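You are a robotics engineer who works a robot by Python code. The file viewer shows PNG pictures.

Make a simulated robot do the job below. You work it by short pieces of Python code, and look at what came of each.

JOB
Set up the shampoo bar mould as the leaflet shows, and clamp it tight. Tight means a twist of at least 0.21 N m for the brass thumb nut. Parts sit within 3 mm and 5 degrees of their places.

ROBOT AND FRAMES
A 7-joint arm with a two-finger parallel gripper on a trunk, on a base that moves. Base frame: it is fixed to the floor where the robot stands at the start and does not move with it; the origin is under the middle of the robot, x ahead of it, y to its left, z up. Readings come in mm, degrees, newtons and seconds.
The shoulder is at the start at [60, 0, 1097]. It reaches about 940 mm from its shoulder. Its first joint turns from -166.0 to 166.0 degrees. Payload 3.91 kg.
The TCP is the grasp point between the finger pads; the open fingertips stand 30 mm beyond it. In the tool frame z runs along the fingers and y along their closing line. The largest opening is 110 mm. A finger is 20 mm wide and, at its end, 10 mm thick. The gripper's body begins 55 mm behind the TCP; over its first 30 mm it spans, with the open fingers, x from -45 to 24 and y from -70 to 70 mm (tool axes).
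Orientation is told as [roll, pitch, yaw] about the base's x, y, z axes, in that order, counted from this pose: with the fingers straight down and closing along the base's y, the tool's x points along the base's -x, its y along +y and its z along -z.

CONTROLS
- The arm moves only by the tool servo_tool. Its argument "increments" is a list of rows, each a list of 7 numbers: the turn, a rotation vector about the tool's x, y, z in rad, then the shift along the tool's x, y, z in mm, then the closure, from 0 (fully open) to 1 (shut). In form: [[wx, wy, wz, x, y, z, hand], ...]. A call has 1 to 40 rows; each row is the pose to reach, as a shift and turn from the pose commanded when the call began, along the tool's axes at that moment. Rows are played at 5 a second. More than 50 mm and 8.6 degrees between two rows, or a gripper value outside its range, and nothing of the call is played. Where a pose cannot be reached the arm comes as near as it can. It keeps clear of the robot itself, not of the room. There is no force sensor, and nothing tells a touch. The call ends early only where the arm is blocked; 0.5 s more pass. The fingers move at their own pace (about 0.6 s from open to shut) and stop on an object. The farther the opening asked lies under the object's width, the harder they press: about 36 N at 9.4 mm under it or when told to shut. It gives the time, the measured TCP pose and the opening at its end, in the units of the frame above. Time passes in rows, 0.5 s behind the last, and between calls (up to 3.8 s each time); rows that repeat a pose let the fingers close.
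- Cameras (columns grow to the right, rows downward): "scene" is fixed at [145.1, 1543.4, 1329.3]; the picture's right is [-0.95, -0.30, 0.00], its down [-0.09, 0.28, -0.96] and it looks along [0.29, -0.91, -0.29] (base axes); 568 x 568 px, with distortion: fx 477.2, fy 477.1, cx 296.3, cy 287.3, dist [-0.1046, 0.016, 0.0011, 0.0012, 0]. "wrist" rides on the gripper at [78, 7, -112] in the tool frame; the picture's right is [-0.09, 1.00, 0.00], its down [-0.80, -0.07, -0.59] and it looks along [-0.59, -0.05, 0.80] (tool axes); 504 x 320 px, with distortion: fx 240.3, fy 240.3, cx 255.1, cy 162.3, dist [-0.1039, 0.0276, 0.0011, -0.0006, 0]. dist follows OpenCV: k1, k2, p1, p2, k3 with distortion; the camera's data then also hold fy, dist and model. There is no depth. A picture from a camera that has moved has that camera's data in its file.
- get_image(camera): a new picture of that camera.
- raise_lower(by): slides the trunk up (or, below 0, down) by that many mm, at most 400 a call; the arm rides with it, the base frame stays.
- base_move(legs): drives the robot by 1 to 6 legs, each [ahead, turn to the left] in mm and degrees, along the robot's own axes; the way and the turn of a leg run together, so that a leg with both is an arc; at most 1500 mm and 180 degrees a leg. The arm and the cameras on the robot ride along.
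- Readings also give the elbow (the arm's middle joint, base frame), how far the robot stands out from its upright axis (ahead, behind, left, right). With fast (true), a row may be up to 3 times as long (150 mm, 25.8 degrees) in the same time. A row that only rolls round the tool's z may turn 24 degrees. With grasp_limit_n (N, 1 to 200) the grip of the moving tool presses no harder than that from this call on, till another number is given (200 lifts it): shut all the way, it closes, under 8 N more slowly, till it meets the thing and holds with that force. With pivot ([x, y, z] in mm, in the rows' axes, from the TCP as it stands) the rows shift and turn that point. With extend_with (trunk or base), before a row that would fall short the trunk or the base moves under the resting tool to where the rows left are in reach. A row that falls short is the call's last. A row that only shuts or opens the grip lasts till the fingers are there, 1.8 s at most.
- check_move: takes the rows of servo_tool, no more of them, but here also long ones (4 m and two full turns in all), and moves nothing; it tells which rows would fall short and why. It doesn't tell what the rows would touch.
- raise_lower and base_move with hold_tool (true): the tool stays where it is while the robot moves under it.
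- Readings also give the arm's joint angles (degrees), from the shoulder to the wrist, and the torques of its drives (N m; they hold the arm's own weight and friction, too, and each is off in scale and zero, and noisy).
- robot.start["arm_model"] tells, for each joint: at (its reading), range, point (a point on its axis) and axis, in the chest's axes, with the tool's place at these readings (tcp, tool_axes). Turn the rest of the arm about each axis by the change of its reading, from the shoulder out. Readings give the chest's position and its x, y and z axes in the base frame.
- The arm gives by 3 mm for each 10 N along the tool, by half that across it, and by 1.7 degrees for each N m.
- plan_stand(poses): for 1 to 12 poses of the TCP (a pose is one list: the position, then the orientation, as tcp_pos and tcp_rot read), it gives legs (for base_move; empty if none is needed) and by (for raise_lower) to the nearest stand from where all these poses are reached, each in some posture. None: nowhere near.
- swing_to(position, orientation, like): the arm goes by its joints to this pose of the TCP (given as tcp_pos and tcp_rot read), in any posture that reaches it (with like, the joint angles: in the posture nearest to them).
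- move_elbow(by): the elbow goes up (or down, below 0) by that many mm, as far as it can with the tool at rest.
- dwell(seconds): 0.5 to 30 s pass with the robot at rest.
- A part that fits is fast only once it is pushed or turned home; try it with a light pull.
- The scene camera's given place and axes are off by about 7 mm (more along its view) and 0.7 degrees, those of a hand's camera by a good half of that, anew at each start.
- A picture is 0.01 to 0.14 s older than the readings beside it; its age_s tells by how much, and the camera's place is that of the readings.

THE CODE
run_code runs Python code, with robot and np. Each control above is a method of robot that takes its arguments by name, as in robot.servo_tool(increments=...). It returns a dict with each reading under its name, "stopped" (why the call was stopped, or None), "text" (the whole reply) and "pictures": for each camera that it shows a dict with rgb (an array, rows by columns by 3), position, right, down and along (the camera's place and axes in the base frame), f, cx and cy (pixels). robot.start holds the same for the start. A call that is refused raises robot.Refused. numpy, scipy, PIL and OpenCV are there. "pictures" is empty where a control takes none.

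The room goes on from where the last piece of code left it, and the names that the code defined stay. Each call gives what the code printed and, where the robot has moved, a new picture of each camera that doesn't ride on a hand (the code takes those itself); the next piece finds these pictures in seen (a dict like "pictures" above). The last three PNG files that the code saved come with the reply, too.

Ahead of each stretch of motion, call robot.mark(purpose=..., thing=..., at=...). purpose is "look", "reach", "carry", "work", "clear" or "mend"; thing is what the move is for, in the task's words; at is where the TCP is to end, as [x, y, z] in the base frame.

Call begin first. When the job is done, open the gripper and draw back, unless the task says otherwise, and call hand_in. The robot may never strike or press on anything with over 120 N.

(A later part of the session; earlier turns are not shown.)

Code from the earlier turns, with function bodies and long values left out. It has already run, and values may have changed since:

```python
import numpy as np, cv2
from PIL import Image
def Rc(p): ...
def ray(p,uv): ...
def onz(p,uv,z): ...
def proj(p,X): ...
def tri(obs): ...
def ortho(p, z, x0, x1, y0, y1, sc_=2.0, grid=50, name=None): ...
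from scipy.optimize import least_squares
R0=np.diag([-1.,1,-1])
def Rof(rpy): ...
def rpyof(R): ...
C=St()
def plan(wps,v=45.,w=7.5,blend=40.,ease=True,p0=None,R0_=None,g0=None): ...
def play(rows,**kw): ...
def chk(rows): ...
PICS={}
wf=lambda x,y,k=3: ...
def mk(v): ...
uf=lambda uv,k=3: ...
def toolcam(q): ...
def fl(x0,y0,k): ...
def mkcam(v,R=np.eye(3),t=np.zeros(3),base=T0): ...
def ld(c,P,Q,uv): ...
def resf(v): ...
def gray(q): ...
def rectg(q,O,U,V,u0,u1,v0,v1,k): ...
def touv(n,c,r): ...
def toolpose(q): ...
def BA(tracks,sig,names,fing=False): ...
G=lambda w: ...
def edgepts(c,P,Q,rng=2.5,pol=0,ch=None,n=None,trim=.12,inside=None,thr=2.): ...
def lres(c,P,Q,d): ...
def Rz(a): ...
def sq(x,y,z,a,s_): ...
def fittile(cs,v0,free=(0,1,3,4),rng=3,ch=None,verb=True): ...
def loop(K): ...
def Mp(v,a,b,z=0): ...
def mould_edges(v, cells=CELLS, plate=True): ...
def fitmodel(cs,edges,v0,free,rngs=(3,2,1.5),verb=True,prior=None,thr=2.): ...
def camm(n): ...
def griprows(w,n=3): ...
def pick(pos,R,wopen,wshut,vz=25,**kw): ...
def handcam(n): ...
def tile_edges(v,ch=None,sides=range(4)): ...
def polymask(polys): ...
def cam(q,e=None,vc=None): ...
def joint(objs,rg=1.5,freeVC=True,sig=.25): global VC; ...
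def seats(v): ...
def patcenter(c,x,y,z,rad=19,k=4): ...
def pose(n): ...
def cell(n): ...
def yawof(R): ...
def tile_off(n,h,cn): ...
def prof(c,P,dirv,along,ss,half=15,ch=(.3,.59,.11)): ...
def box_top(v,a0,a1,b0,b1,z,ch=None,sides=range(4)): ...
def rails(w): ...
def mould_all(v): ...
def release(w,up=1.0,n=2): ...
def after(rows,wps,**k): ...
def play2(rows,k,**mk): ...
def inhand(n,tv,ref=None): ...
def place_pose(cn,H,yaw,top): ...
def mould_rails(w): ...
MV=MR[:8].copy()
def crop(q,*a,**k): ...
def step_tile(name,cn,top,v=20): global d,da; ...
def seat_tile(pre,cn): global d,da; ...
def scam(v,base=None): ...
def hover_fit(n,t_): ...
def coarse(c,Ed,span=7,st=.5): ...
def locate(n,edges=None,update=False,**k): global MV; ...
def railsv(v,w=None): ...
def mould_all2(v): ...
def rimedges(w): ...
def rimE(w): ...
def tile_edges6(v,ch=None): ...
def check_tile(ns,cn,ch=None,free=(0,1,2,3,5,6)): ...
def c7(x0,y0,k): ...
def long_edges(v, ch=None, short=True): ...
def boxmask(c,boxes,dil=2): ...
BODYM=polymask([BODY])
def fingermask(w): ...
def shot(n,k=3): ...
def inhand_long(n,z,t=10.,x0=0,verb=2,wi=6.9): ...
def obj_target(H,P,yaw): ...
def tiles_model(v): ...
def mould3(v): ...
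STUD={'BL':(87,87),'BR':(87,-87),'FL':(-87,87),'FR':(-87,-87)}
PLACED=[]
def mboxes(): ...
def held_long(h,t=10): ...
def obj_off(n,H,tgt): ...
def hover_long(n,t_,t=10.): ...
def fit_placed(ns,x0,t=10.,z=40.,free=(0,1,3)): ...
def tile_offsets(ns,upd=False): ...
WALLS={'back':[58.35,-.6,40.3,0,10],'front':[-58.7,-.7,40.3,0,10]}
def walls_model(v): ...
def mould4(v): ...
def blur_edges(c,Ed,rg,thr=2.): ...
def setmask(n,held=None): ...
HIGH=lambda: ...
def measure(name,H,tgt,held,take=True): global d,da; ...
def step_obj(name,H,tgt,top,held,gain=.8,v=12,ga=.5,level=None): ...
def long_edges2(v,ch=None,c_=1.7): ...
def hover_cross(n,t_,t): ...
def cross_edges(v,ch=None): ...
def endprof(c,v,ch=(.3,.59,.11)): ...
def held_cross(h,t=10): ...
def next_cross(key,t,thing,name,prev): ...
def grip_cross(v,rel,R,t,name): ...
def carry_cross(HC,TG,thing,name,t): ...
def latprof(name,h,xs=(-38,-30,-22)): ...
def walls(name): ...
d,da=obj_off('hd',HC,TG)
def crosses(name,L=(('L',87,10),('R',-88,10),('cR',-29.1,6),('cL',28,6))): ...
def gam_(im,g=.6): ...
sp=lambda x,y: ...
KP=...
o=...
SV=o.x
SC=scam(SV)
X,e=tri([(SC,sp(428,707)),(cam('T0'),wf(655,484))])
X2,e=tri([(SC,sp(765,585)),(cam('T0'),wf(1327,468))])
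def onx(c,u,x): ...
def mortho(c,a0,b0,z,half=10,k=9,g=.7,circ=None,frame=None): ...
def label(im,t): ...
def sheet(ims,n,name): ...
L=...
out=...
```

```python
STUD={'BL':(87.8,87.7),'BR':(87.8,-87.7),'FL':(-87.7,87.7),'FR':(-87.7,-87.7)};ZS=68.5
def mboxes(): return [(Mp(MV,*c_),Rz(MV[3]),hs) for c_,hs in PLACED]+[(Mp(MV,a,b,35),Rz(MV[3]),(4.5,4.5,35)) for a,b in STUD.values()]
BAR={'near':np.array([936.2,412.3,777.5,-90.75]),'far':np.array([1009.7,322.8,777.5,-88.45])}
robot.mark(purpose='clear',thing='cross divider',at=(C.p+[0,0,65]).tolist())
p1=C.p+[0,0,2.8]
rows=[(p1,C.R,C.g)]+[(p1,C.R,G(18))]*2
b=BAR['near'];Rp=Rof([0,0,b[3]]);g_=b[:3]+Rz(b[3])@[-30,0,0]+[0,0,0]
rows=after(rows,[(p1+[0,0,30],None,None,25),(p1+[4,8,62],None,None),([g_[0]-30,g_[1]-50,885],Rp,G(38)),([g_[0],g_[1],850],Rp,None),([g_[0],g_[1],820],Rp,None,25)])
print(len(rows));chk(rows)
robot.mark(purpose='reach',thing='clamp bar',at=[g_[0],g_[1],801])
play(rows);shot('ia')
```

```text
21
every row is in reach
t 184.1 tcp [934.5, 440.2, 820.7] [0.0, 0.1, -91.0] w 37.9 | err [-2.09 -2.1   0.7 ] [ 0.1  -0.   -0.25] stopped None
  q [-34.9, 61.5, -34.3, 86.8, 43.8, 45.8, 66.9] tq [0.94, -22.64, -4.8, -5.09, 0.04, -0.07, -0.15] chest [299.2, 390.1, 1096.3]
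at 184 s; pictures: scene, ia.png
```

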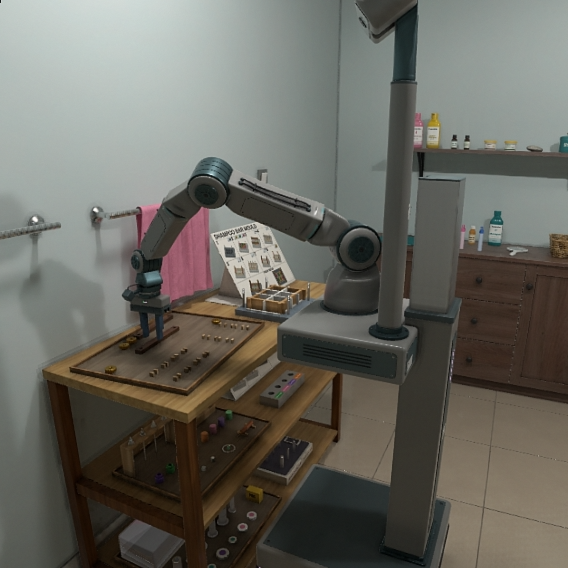

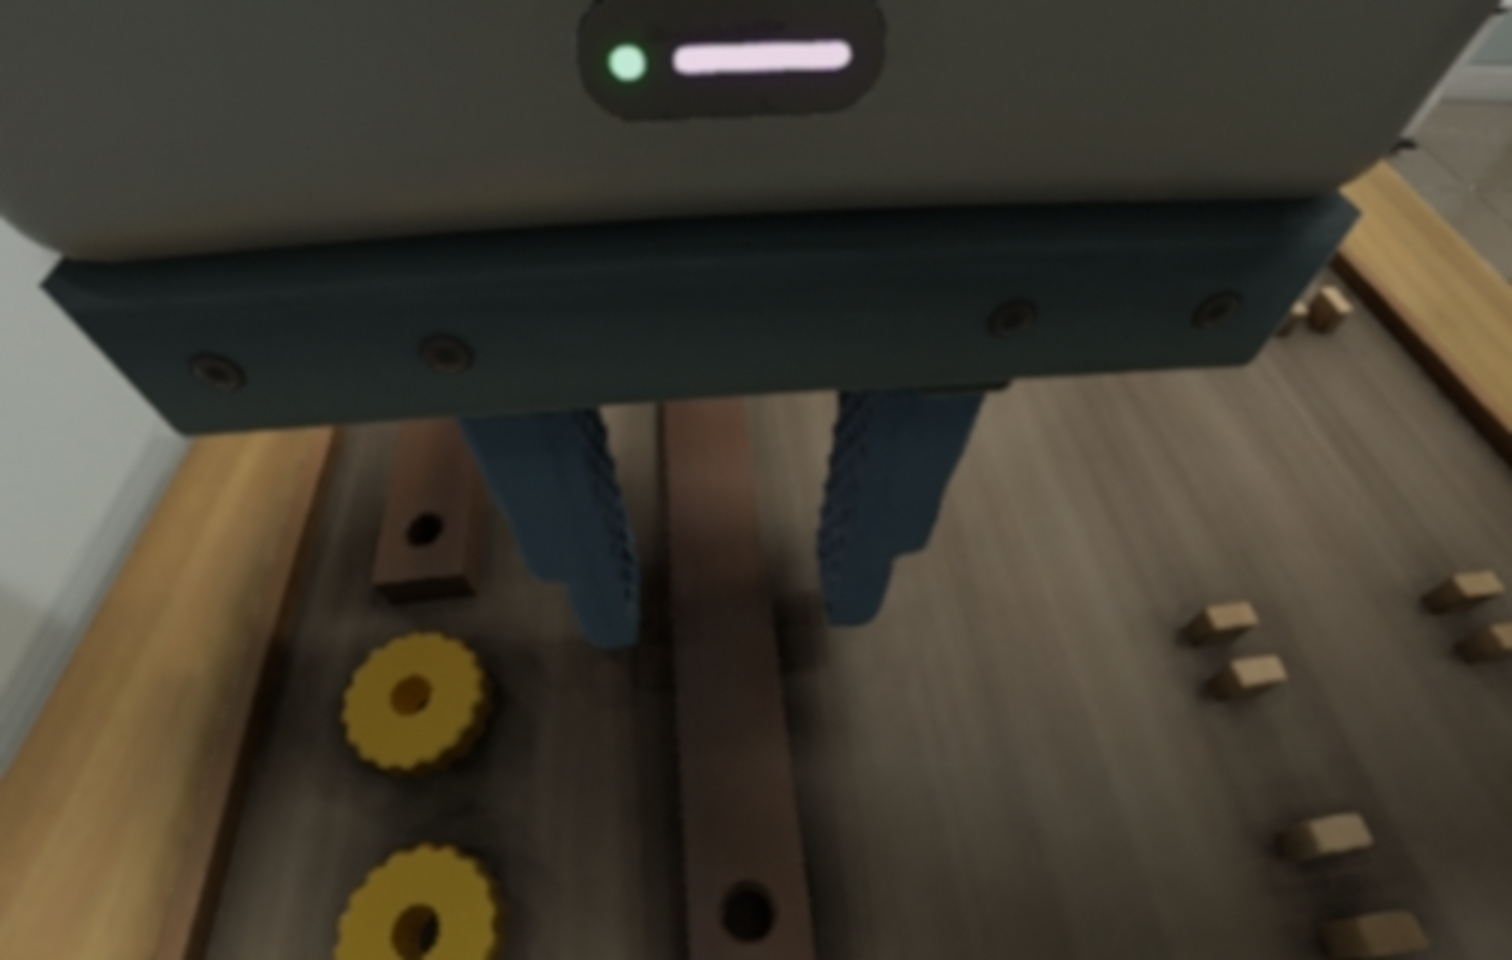

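```python
def hortho(n,z,x0,x1,y0,y1,k=6,grid=10,g=.55):
    return gam_(ortho(handcam(n),z,x0,x1,y0,y1,k,grid=grid),g)
R,t=pose('ia');print(t,C.p,yawof(R))
zb=777.5-t[2]
a=hortho('ia',zb,-80,70,-30,30);b=gam_(ortho(cam('ia'),777.5,920,1045,385,520,900/125,grid=10),.55)
Image.fromarray(np.hstack([a,b[:a.shape[0]]])).save('o7.png')
hc=handcam('ia');ss=np.arange(-18,18.1,.5)
for x in (-60,-45,-30,-15,0,20,40,55):
    pr=prof(hc,[x,0,zb],[0,1,0],[1,0,0],ss,5,(1,-.5,-.5));g=np.gradient(pr);print(x,ss[np.argmax(g[:25])],ss[45+np.argmin(g[45:])])
```

```text
[933.88 440.73 820.16] [936.59 442.3  820.  ] -91.0085902122479
-60 -9.0 13.0
-45 -8.5 13.0
-30 -9.0 13.0
-15 -8.5 12.5
0 -8.5 14.0
20 -8.5 13.5
40 -8.0 13.5
55 -8.5 13.5
at 184 s; pictures: o7.png
```

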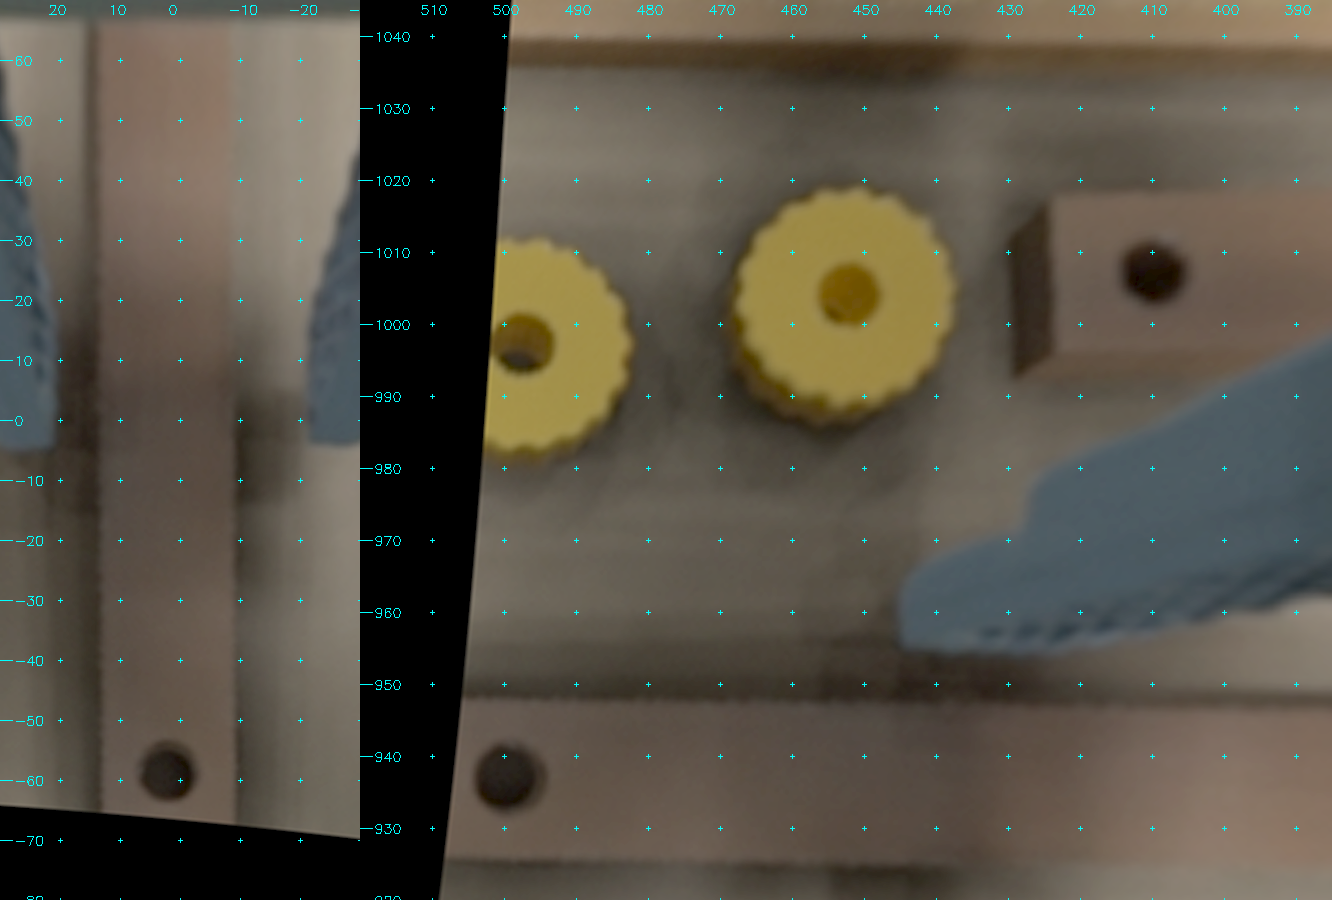

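```python
NUT={'a':np.array([839,218.5]),'b':np.array([1004,452.]),'c':np.array([997.3,497.4]),'d':np.array([936,638.])}
pick(C.p+R@R0@np.array([0,1.5,-18.8]),C.R,36,0,vz=15);shot('ib')
R,t=pose('ib');print(t)
zb=777.5-t[2]
Image.fromarray(hortho('ib',zb,-75,50,-25,25,8)).save('o8.png')
def barprof(n,zb,xs=(-60,-50,-40,-30,-20,20,30,40),ch=(1,-.5,-.5)):
    hc=handcam(n);ss=np.arange(-16,16.1,.25);o=[]
    for x in xs:
        pr=prof(hc,[x,0,zb],[0,1,0],[1,0,0],ss,4,ch);g=np.gradient(pr)
        def cen(m):
            a=np.where(m)[0];i=a[np.argmax(np.abs(g[a]))];s_=np.sign(g[i]);a=slice(max(i-5,0),i+6);w=np.clip(g[a]*s_,0,None);return (w*ss[a]).sum()/w.sum()
        l,r=cen((ss>8.5)&(ss<13.5)),cen((ss<-8.5)&(ss>-13.5));o.append((x,r,l,(l+r)/2,l-r))
    print(np.array(o));return np.array(o)
o=barprof('ib',zb)
```

```text
t 185.7 tcp [936.9, 440.0, 801.8] [0.0, -0.1, -90.7] w 20.9 | err [-1.18 -2.29  0.6 ] [-0.1   0.    0.05] stopped None
  q [-34.0, 63.7, -33.2, 85.4, 44.4, 44.6, 66.5] tq [0.32, -22.29, -4.61, -5.65, -0.09, 0.03, -0.08] chest [299.2, 390.1, 1096.3]
[936.69 440.82 801.3 ]
[[-60.   -10.71  11.34   0.32  22.06]
 [-50.   -10.69  11.15   0.23  21.84]
 [-40.   -10.54  11.14   0.3   21.68]
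 [-30.   -10.68  11.37   0.35  22.05]
 [-20.   -10.74  11.32   0.29  22.06]
 [ 20.   -12.25  11.91  -0.17  24.16]
 [ 30.   -13.59  12.4   -0.59  25.99]
 [ 40.   -10.66  13.     1.17  23.66]]
at 186 s; pictures: scene, ib.png, o8.png
```

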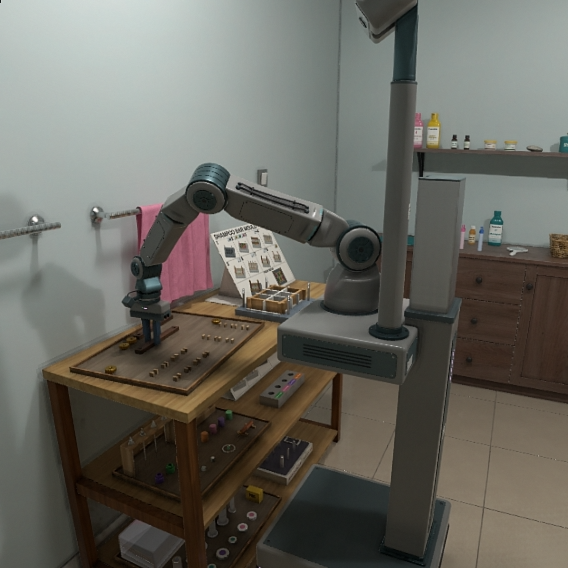

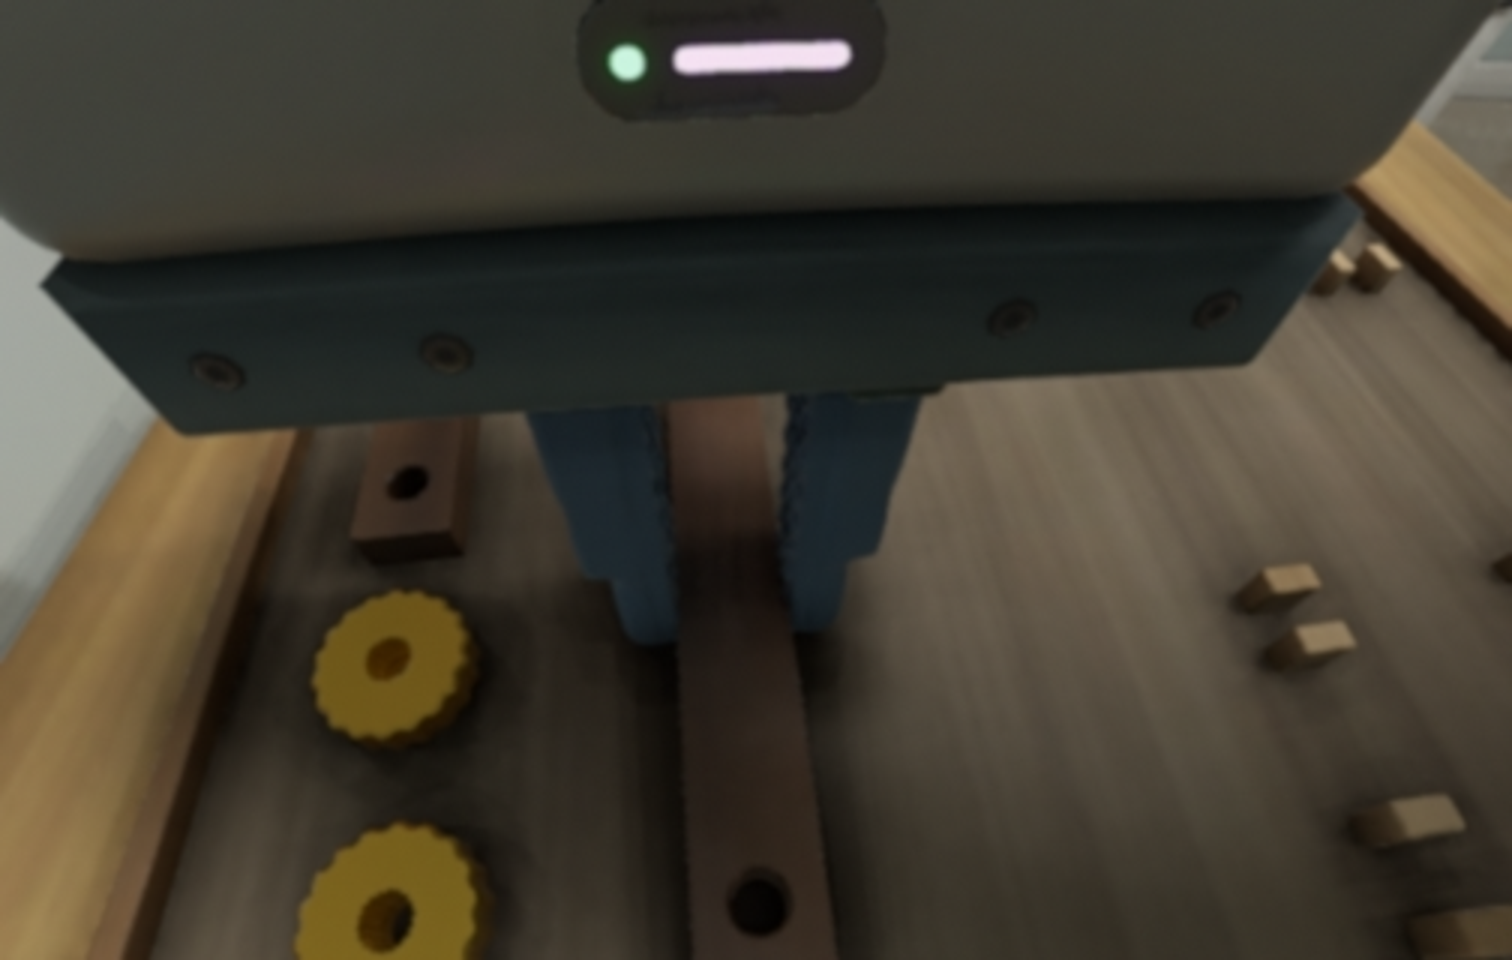

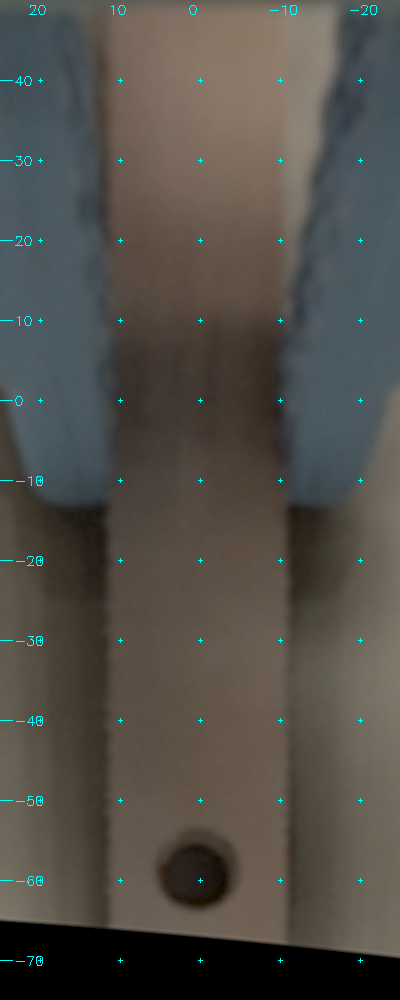

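```python
HB=np.array([29.3,.3,-23.8,0.]);TG=(0.05,87.7,52.3,0)
held_bar=lambda h:[(h[:3]-[0,0,6],Rz(h[3]),(102,11,6))]
p_,R=obj_target(HB,Mp(MV,TG[0],TG[1],ZS+12+9),MV[3]);p_+=[0,0,-.5];print(p_,rpyof(R))
robot.mark(purpose='carry',thing='clamp bar',at=(p_-[0,0,37]).tolist())
rows=plan([(C.p+[0,0,20],None,None,20),(C.p+[-10,-10,70],None,None),([p_[0]+25,p_[1]+70,912],R,None),([p_[0],p_[1]+3,910],R,None),(p_,R,None,15)])
play(rows);measure('ic',HB,TG,held_bar(HB));print(d,da);walls('ic');crosses('ic')
Image.fromarray(hortho('ic',HB[2],-75,50,-25,25,8)).save('o9.png');o=barprof('ic',HB[2])
```

```text
[685.31  89.09 893.75] [ 0.    0.   -6.87]
t 189.7 tcp [685.4, 90.5, 895.8] [0.0, -0.2, -7.1] w 20.9 | err [0.09 1.41 2.05] [-0.02 -0.2  -0.23] stopped None
  q [20.8, 34.7, -16.8, 118.8, 19.8, 28.9, -52.2] tq [0.2, -16.13, -1.8, -4.83, -0.07, -0.08, -0.01] chest [299.4, 389.3, 1096.6]
ic coarse 14.7 0.5 0.0 e [ 0.35 -0.17 -0.29  0.01  0.1   0.01] true-cmd [-0.15  0.93  1.84]
thing in mould axes [-0.2  88.45 90.85] yaw -0.25 lean [-0.01  0.07]
[-0.25  0.75 38.55] -0.2521865926321567
ic front [-58.95  -0.14  40.3 ] -0.02
ic white [ 0.13  0.04 40.3 ] -0.19
L need at least one array to concatenate
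ic R [  0.2  -87.91  40.3 ] 0.36
ic cR [ -0.74 -29.04  40.3 ] 0.28
ic cL [-1.02 28.08 40.3 ] 0.07
[[-60.   -10.53  11.24   0.36  21.77]
 [-50.   -10.49  11.19   0.35  21.68]
 [-40.   -10.77  10.89   0.06  21.66]
 [-30.   -10.76  10.95   0.1   21.71]
 [-20.   -10.73  10.92   0.09  21.65]
 [ 20.   -12.84  12.19  -0.32  25.03]
 [ 30.   -13.67  11.75  -0.96  25.41]
 [ 40.   -10.77  11.97   0.6   22.75]]
at 190 s; pictures: scene, ic.png, o9.png
```

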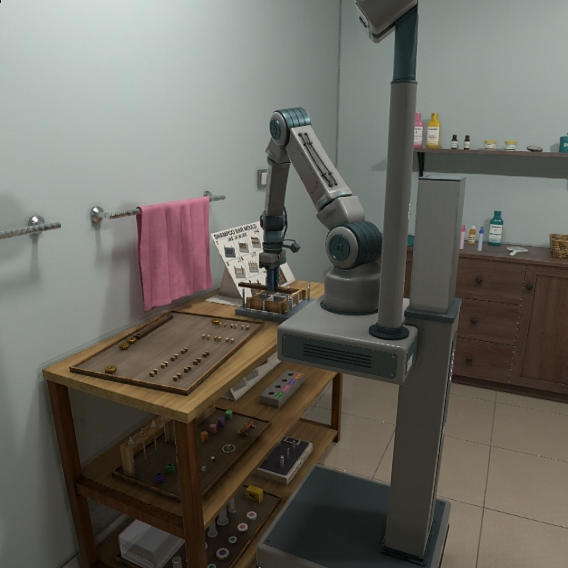

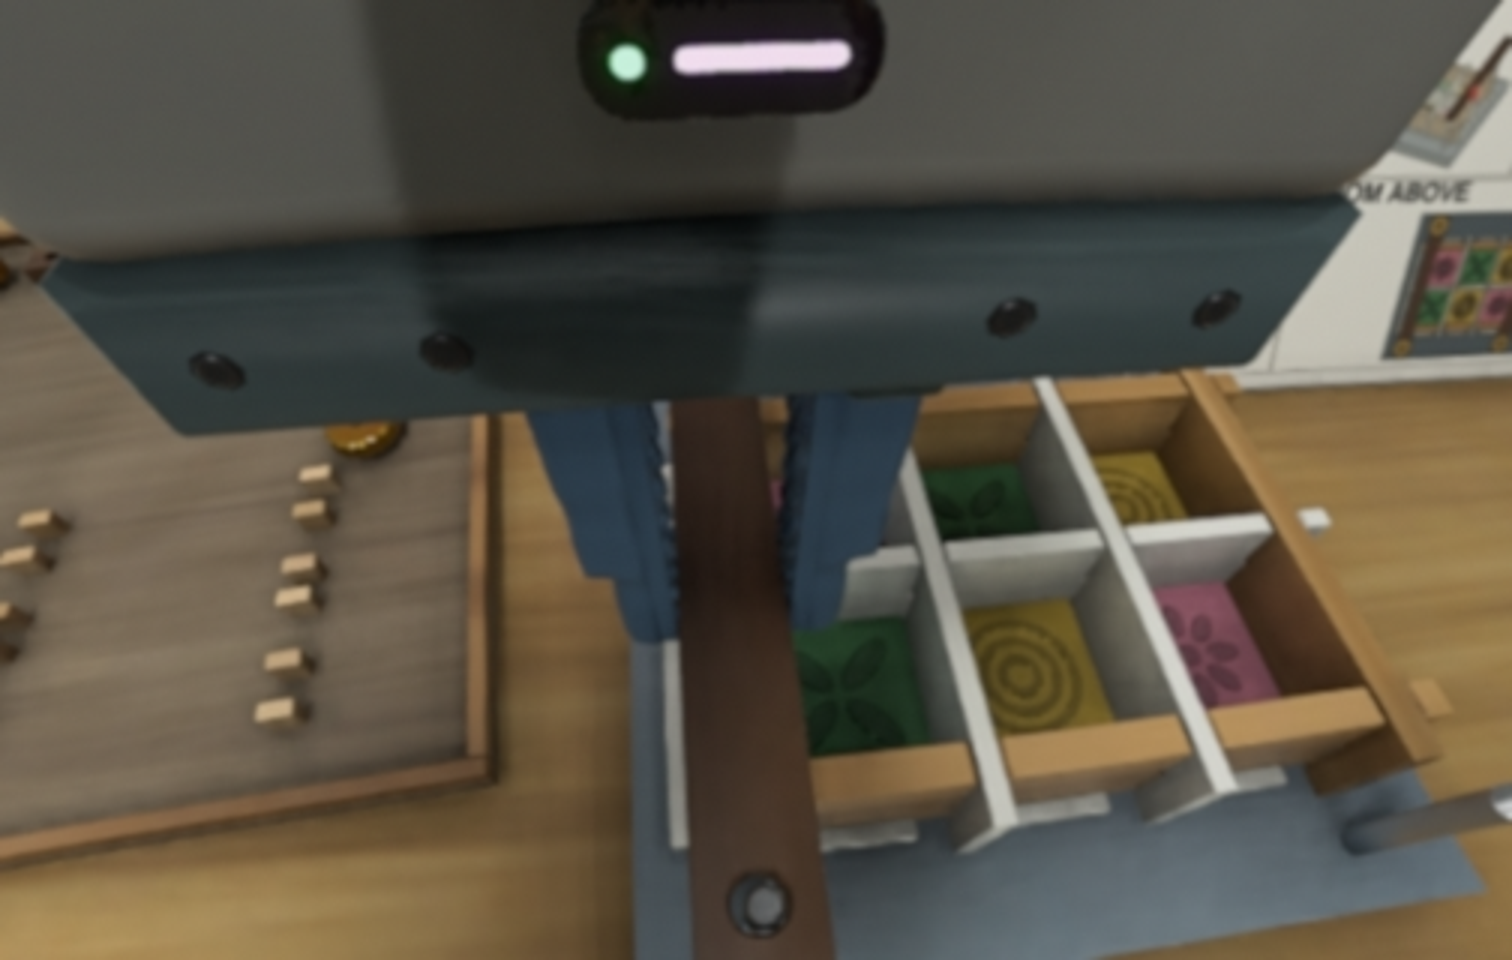

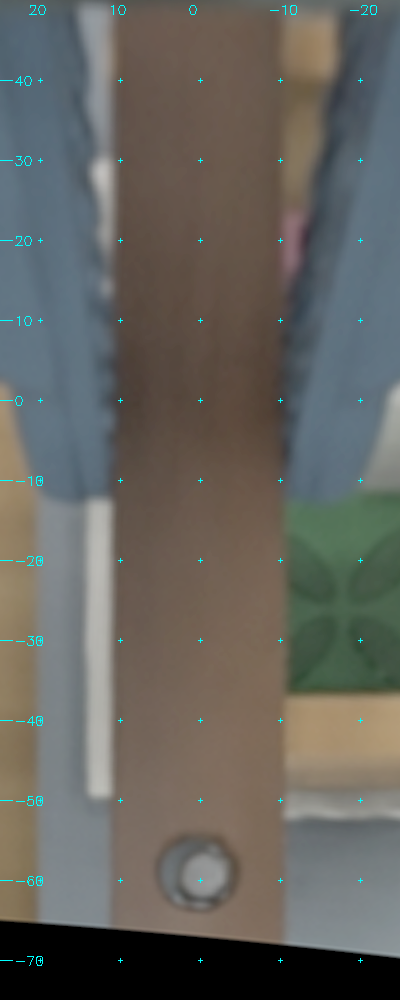

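```python
Z4=np.zeros(4)
def holeview(n,H,file='o10.png'):
    R,t=pose(n);zs=MV[2]+ZS-t[2];hc=handcam(n);hx=H[0]-87.7
    P=R0@R.T@(Mp(MV,-87.7,TG[1],ZS)-t);print('stud by model, hand frame',P,'hole',hx,H[1])
    ims=[label(mortho(hc,hx,H[1],H[2],8,30,.7,(5,),Z4),'top'),label(mortho(hc,hx,H[1],H[2]-12,8,30,.7,(4.5,),Z4),'bottom'),label(mortho(hc,hx,H[1],zs,8,30,.7,(3.1,),Z4),'stud')]
    for im in ims:
        for k in range(-7,8): 
            for l in range(-7,8): cv2.circle(im,(240+30*k,240+30*l),1,(0,255,255),-1)
    sheet(ims,3,file)
holeview('ic',HB)
```

```text
stud by model, hand frame [-58.2   -0.81 -46.13] hole -58.400000000000006 0.3
at 190 s; pictures: o10.png
```

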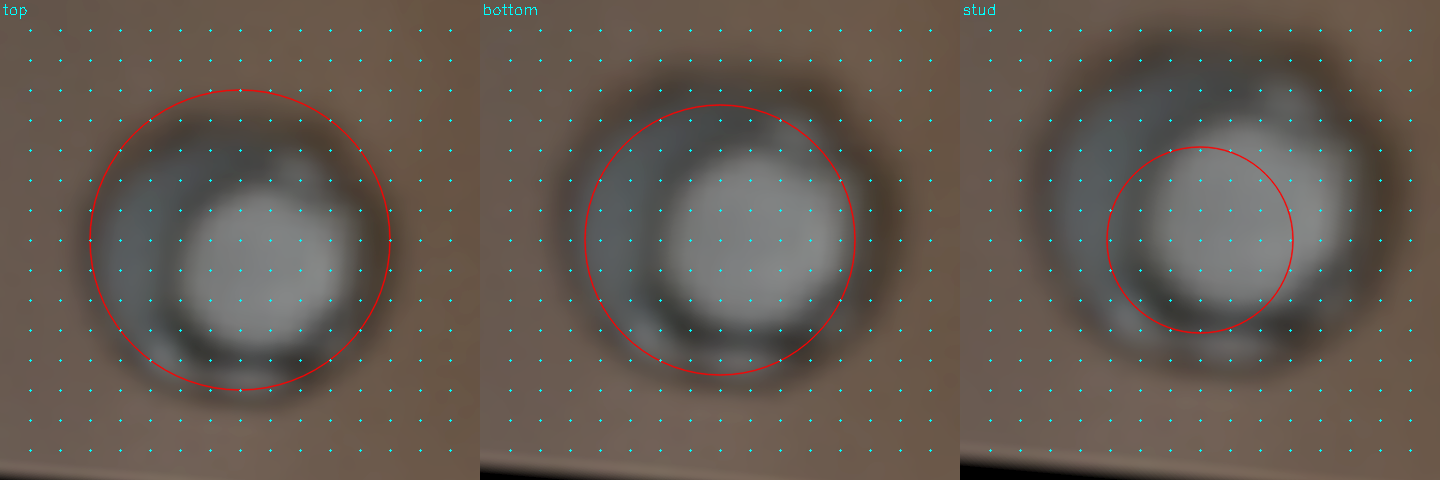

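```python
HB=np.array([29.0,.3,-23.8,0.]);d=np.array([-1.0,1.15,38.55])
step_obj('id',HB,TG,83,held_bar(HB),gain=.8,v=6,ga=.7);print(d,da);holeview('id',HB,'o11.png')
```

```text
t 190.6 tcp [685.4, 87.9, 887.0] [-0.1, 0.0, -6.6] w 20.9 | err [-0.59 -0.09  1.1 ] [-0.1   0.01  0.1 ] stopped None
  q [21.6, 35.9, -16.1, 118.4, 20.0, 28.1, -53.0] tq [0.46, -16.75, -1.0, -5.44, -0.04, -0.03, -0.15] chest [299.4, 389.1, 1096.6]
id coarse 14.4 0.0 -0.5 e [ 0.87  0.14 -0.21  0.04  0.05 -0.02] true-cmd [-0.25 -0.19  1.52]
thing in mould axes [ 0.31 86.54 82.66] yaw 0.21 lean [0.02 0.1 ]
[ 0.26 -1.16 30.36] 0.2128482726317742
stud by model, hand frame [-59.     1.81 -37.99] hole -58.7 0.3
at 191 s; pictures: scene, id.png, o11.png
```

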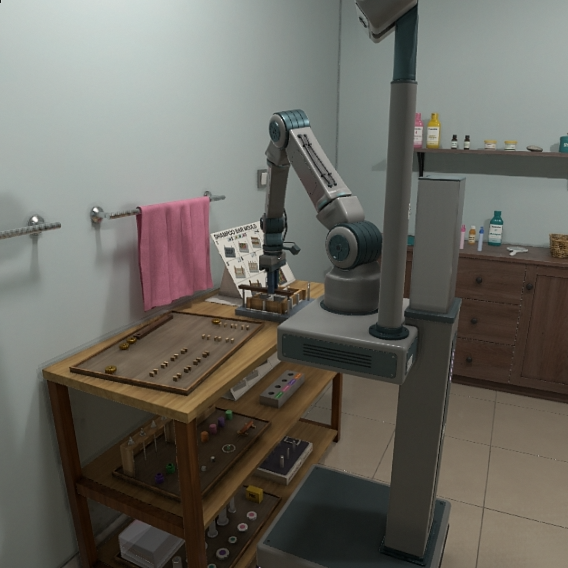

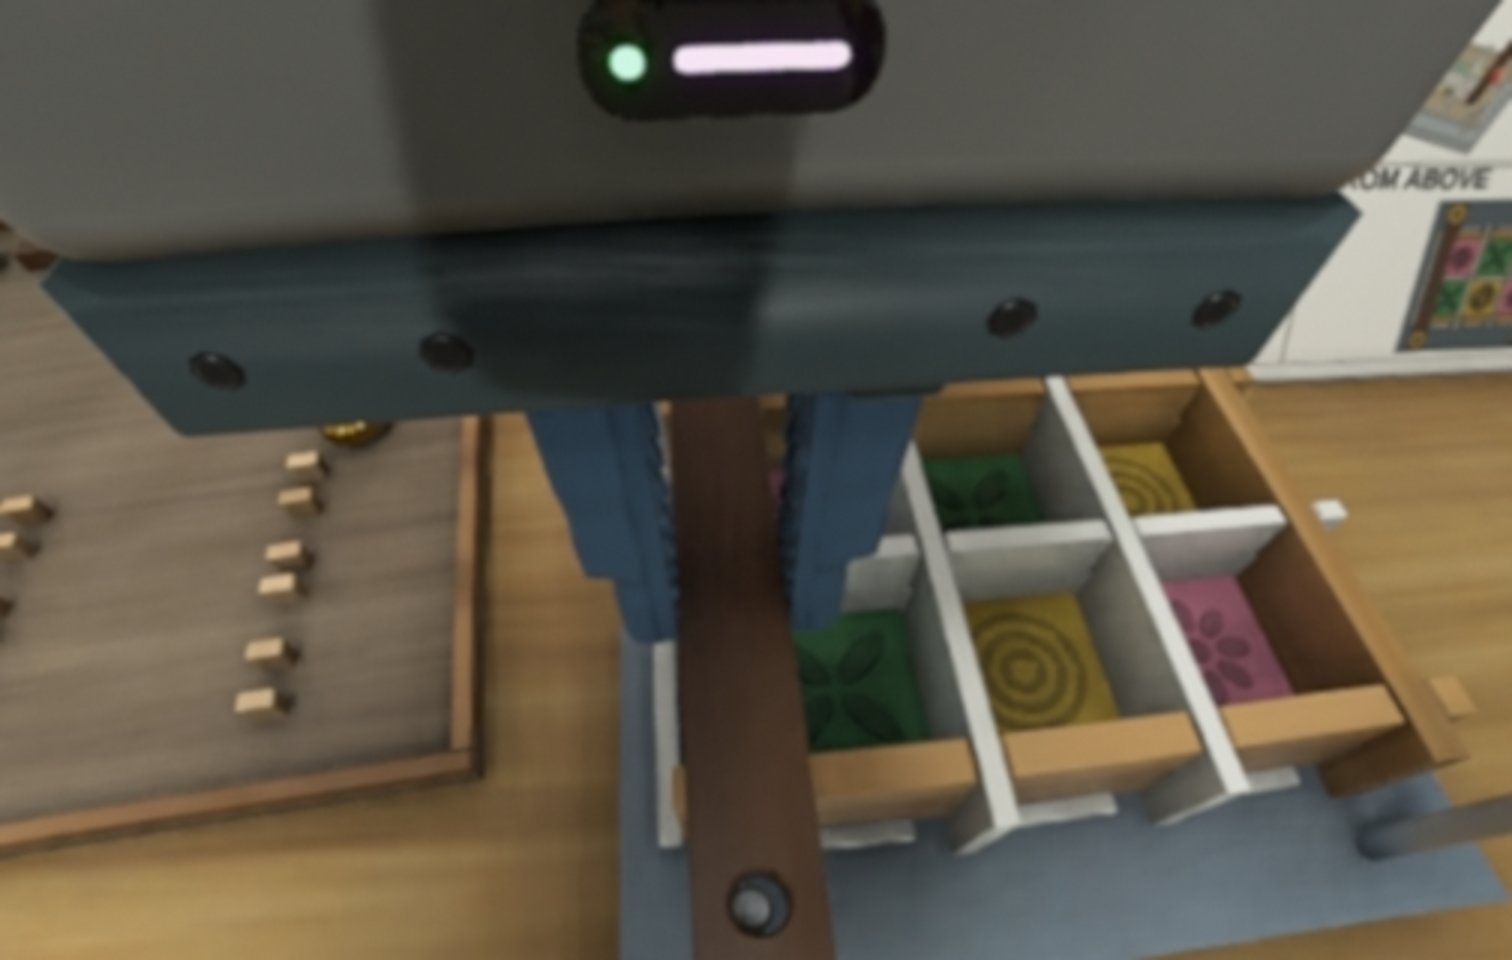

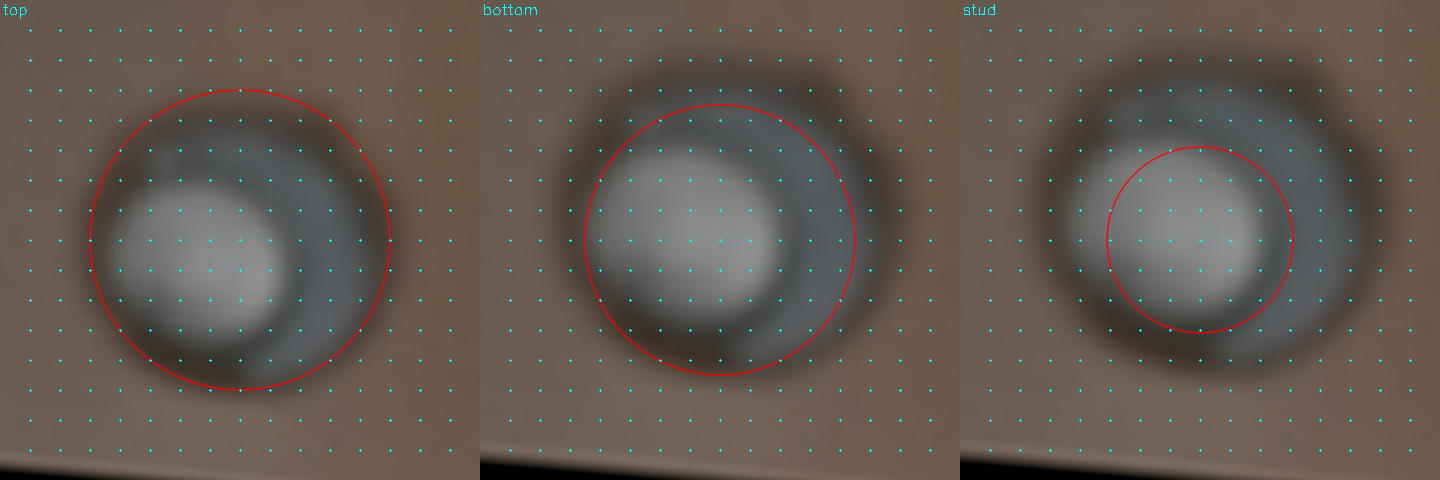

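```python
d=np.array([-.35,-.75,30.36])
step_obj('ie',HB,TG,75,held_bar(HB),gain=.6,v=4,ga=.5);print(d,da);holeview('ie',HB,'o12.png')
```

```text
t 191.6 tcp [686.5, 89.3, 879.2] [-0.2, 0.0, -6.6] w 20.9 | err [0.24 0.83 0.96] [-0.2   0.02  0.2 ] stopped None
  q [21.9, 36.9, -15.5, 118.3, 20.4, 27.1, -53.2] tq [0.6, -16.3, -1.23, -4.73, -0.04, 0.09, -0.04] chest [299.5, 389.1, 1096.6]
ie coarse 14.1 0.0 0.5 e [ 0.7  -0.84 -0.11  0.05  0.06  0.02] true-cmd [ 0.65 -0.37  1.17]
thing in mould axes [ 1.42 86.92 74.62] yaw 0.17 lean [0.08 0.17]
[ 1.37 -0.78 22.32] 0.17412072999812267
stud by model, hand frame [-60.11   1.37 -30.03] hole -58.7 0.3
at 192 s; pictures: scene, ie.png, o12.png
```

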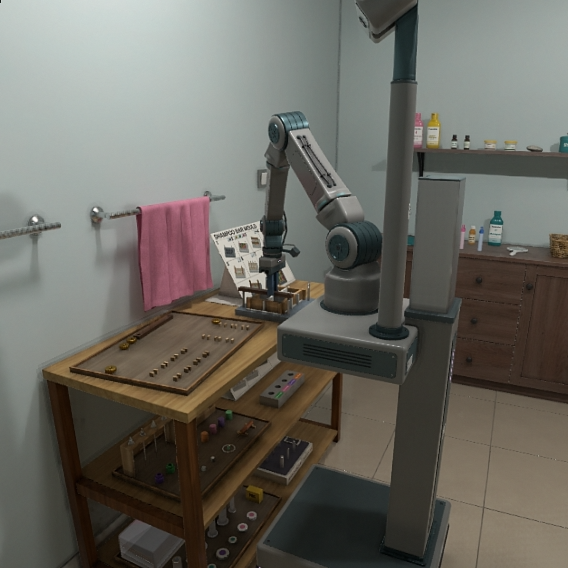

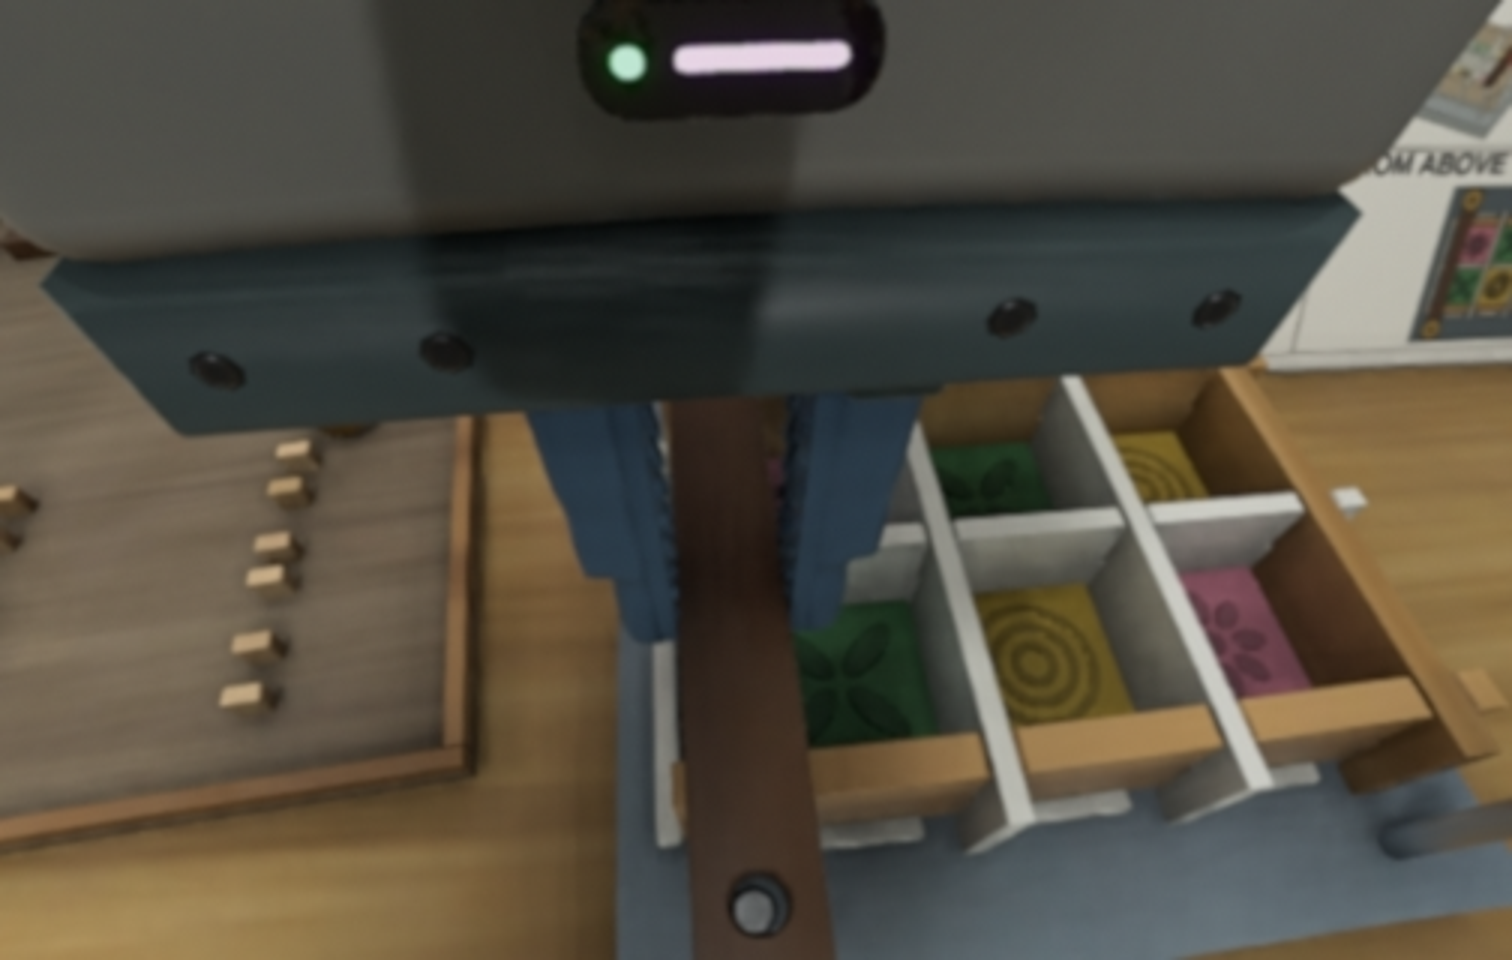

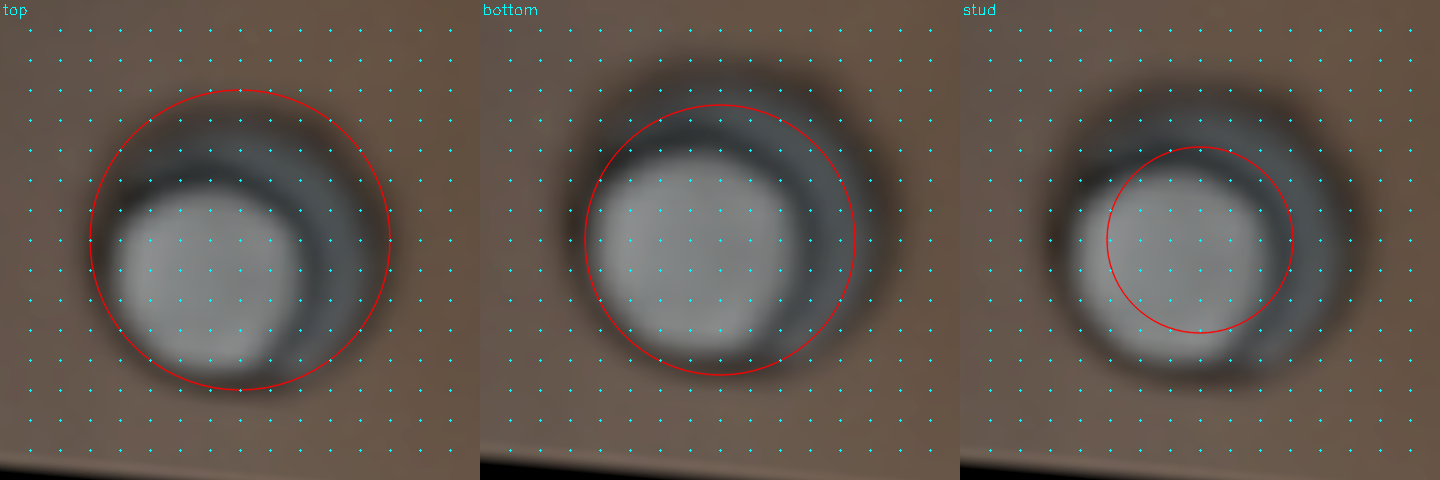

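```python
d=np.array([.9,-.7,22.32])
step_obj('if',HB,TG,51.3,held_bar(HB),gain=.7,v=6,ga=.5);print(d,da);holeview('if',HB,'o13.png')
```

```text
t 193.0 tcp [685.4, 89.1, 856.4] [-0.3, 0.0, -6.6] w 20.9 | err [-0.29  0.03  1.48] [-0.3   0.04  0.29] stopped None
  q [23.3, 39.6, -13.8, 118.2, 21.4, 24.4, -54.1] tq [0.82, -15.06, -0.67, -4.89, 0.02, -0.19, -0.2] chest [299.1, 389.4, 1096.7]
if coarse 15.1 0.0 -0.5 e [ 0.81 -0.03  0.94  0.1   0.08 -0.02] true-cmd [-0.25 -0.53  2.6 ]
thing in mould axes [-0.09 87.19 52.73] yaw 0.19 lean [0.08 0.18]
[-0.14 -0.51  0.43] 0.1869222189736064
stud by model, hand frame [-58.63   1.05  -8.15] hole -58.7 0.3
at 193 s; pictures: scene, if.png, o13.png
```

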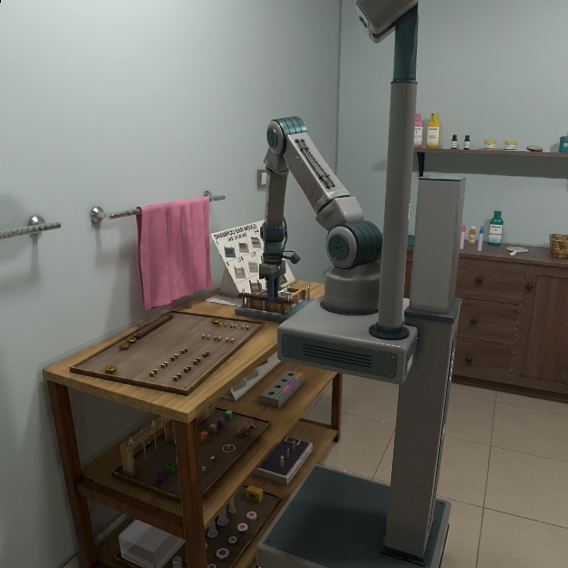

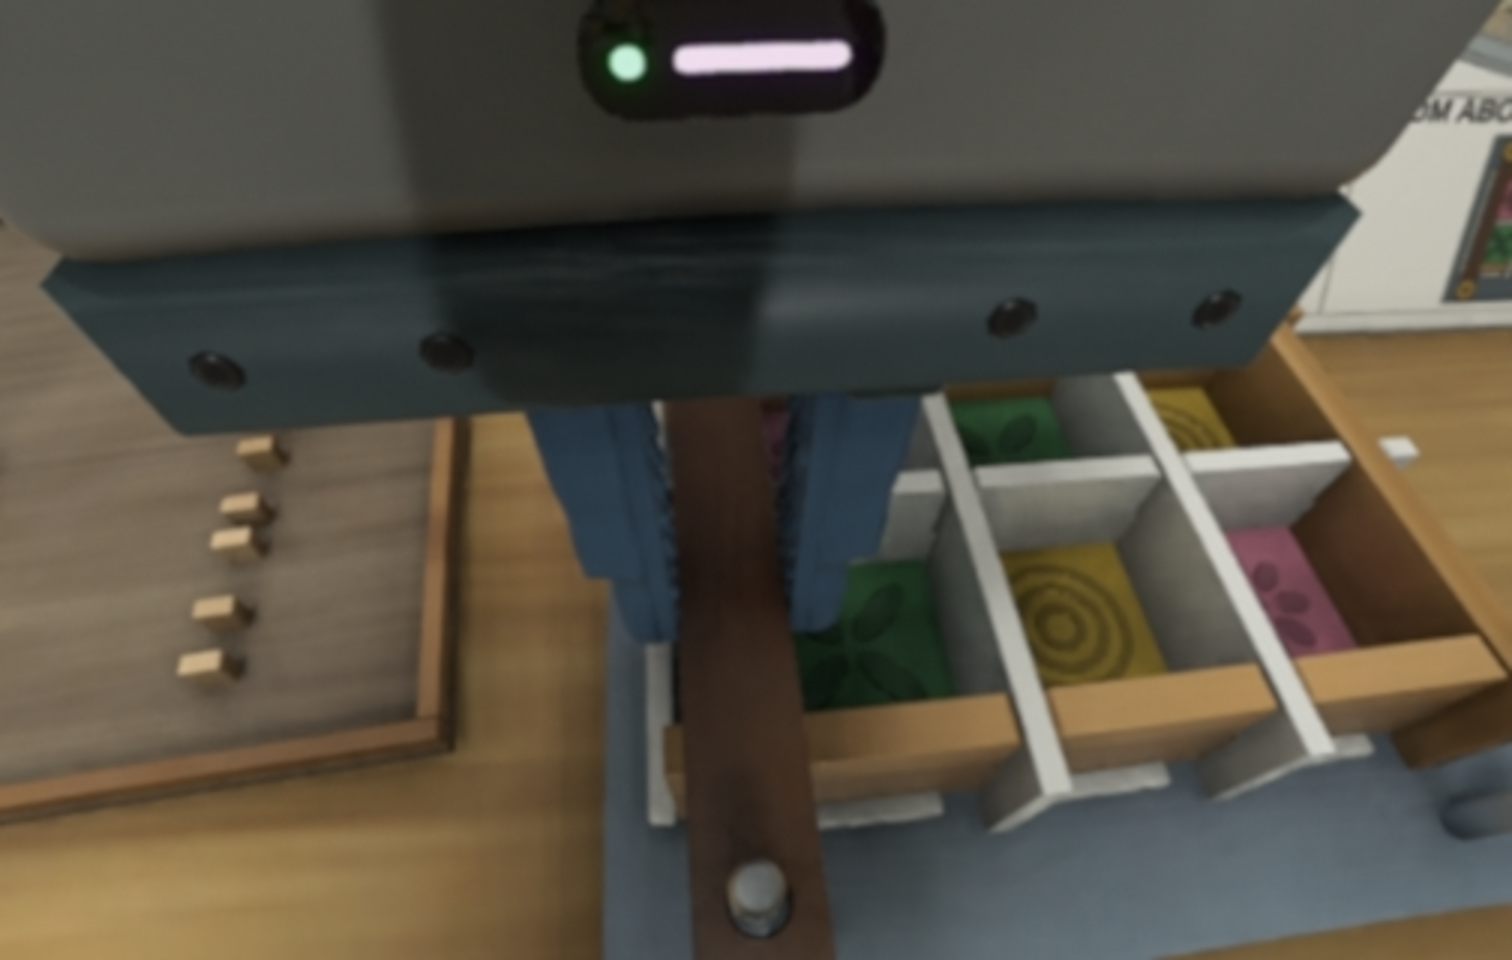

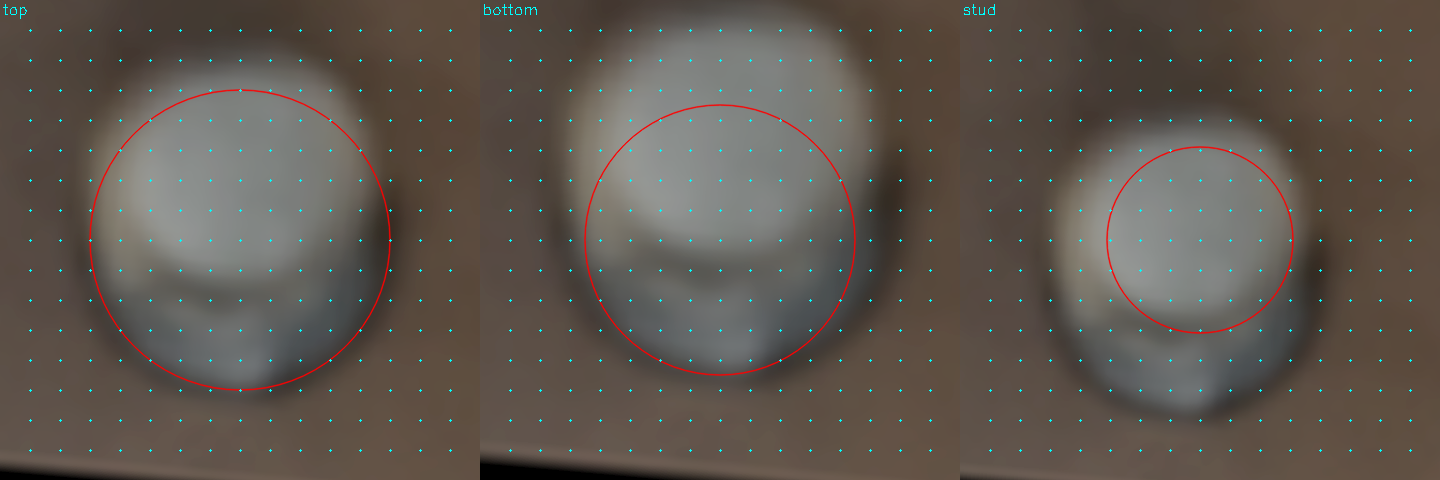

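```python
PLACED.append(((0,87.5,46.3),(102,11,6)));WALLS.pop('L')
print('table edge',onz(cam('T0'),[wf(600,473),wf(300,497)],763))
c=SC;d_=ray(c,sp(183,225))[0];o_=np.array(c['position'])
for yy in (430,445,460): print('rosette',o_+d_*(yy-o_[1])/d_[1])
p1=C.p+[0,0,1.2]
rows=[(p1,C.R,C.g)]+[(p1,C.R,G(34))]*2
b=BAR['far']=np.array([1009.7,322.6,777.5,-88.4]);Rp=Rof([0,0,b[3]]);g_=b[:3]+Rz(b[3])@[-62,0,0]+[1,1,0]
rows=after(rows,[(p1+[0,0,15],None,None,25),(p1+[4,12,42],None,None),([900,375,885],Rp,G(36)),([g_[0]-8,g_[1]+3,862],Rp,None),([g_[0],g_[1],845],Rp,None,30),([g_[0],g_[1],820],Rp,None,25)])
print(len(rows),g_);chk(rows)
```

```text
table edge [[1092.43  356.28  763.  ]
 [1112.91  536.27  763.  ]]
rosette [1108.47  430.   1142.33]
rosette [1095.58  445.   1144.81]
rosette [1082.69  460.   1147.29]
21 [1008.97  385.58  777.5 ]
every row is in reach
at 193 s; pictures: scene
```

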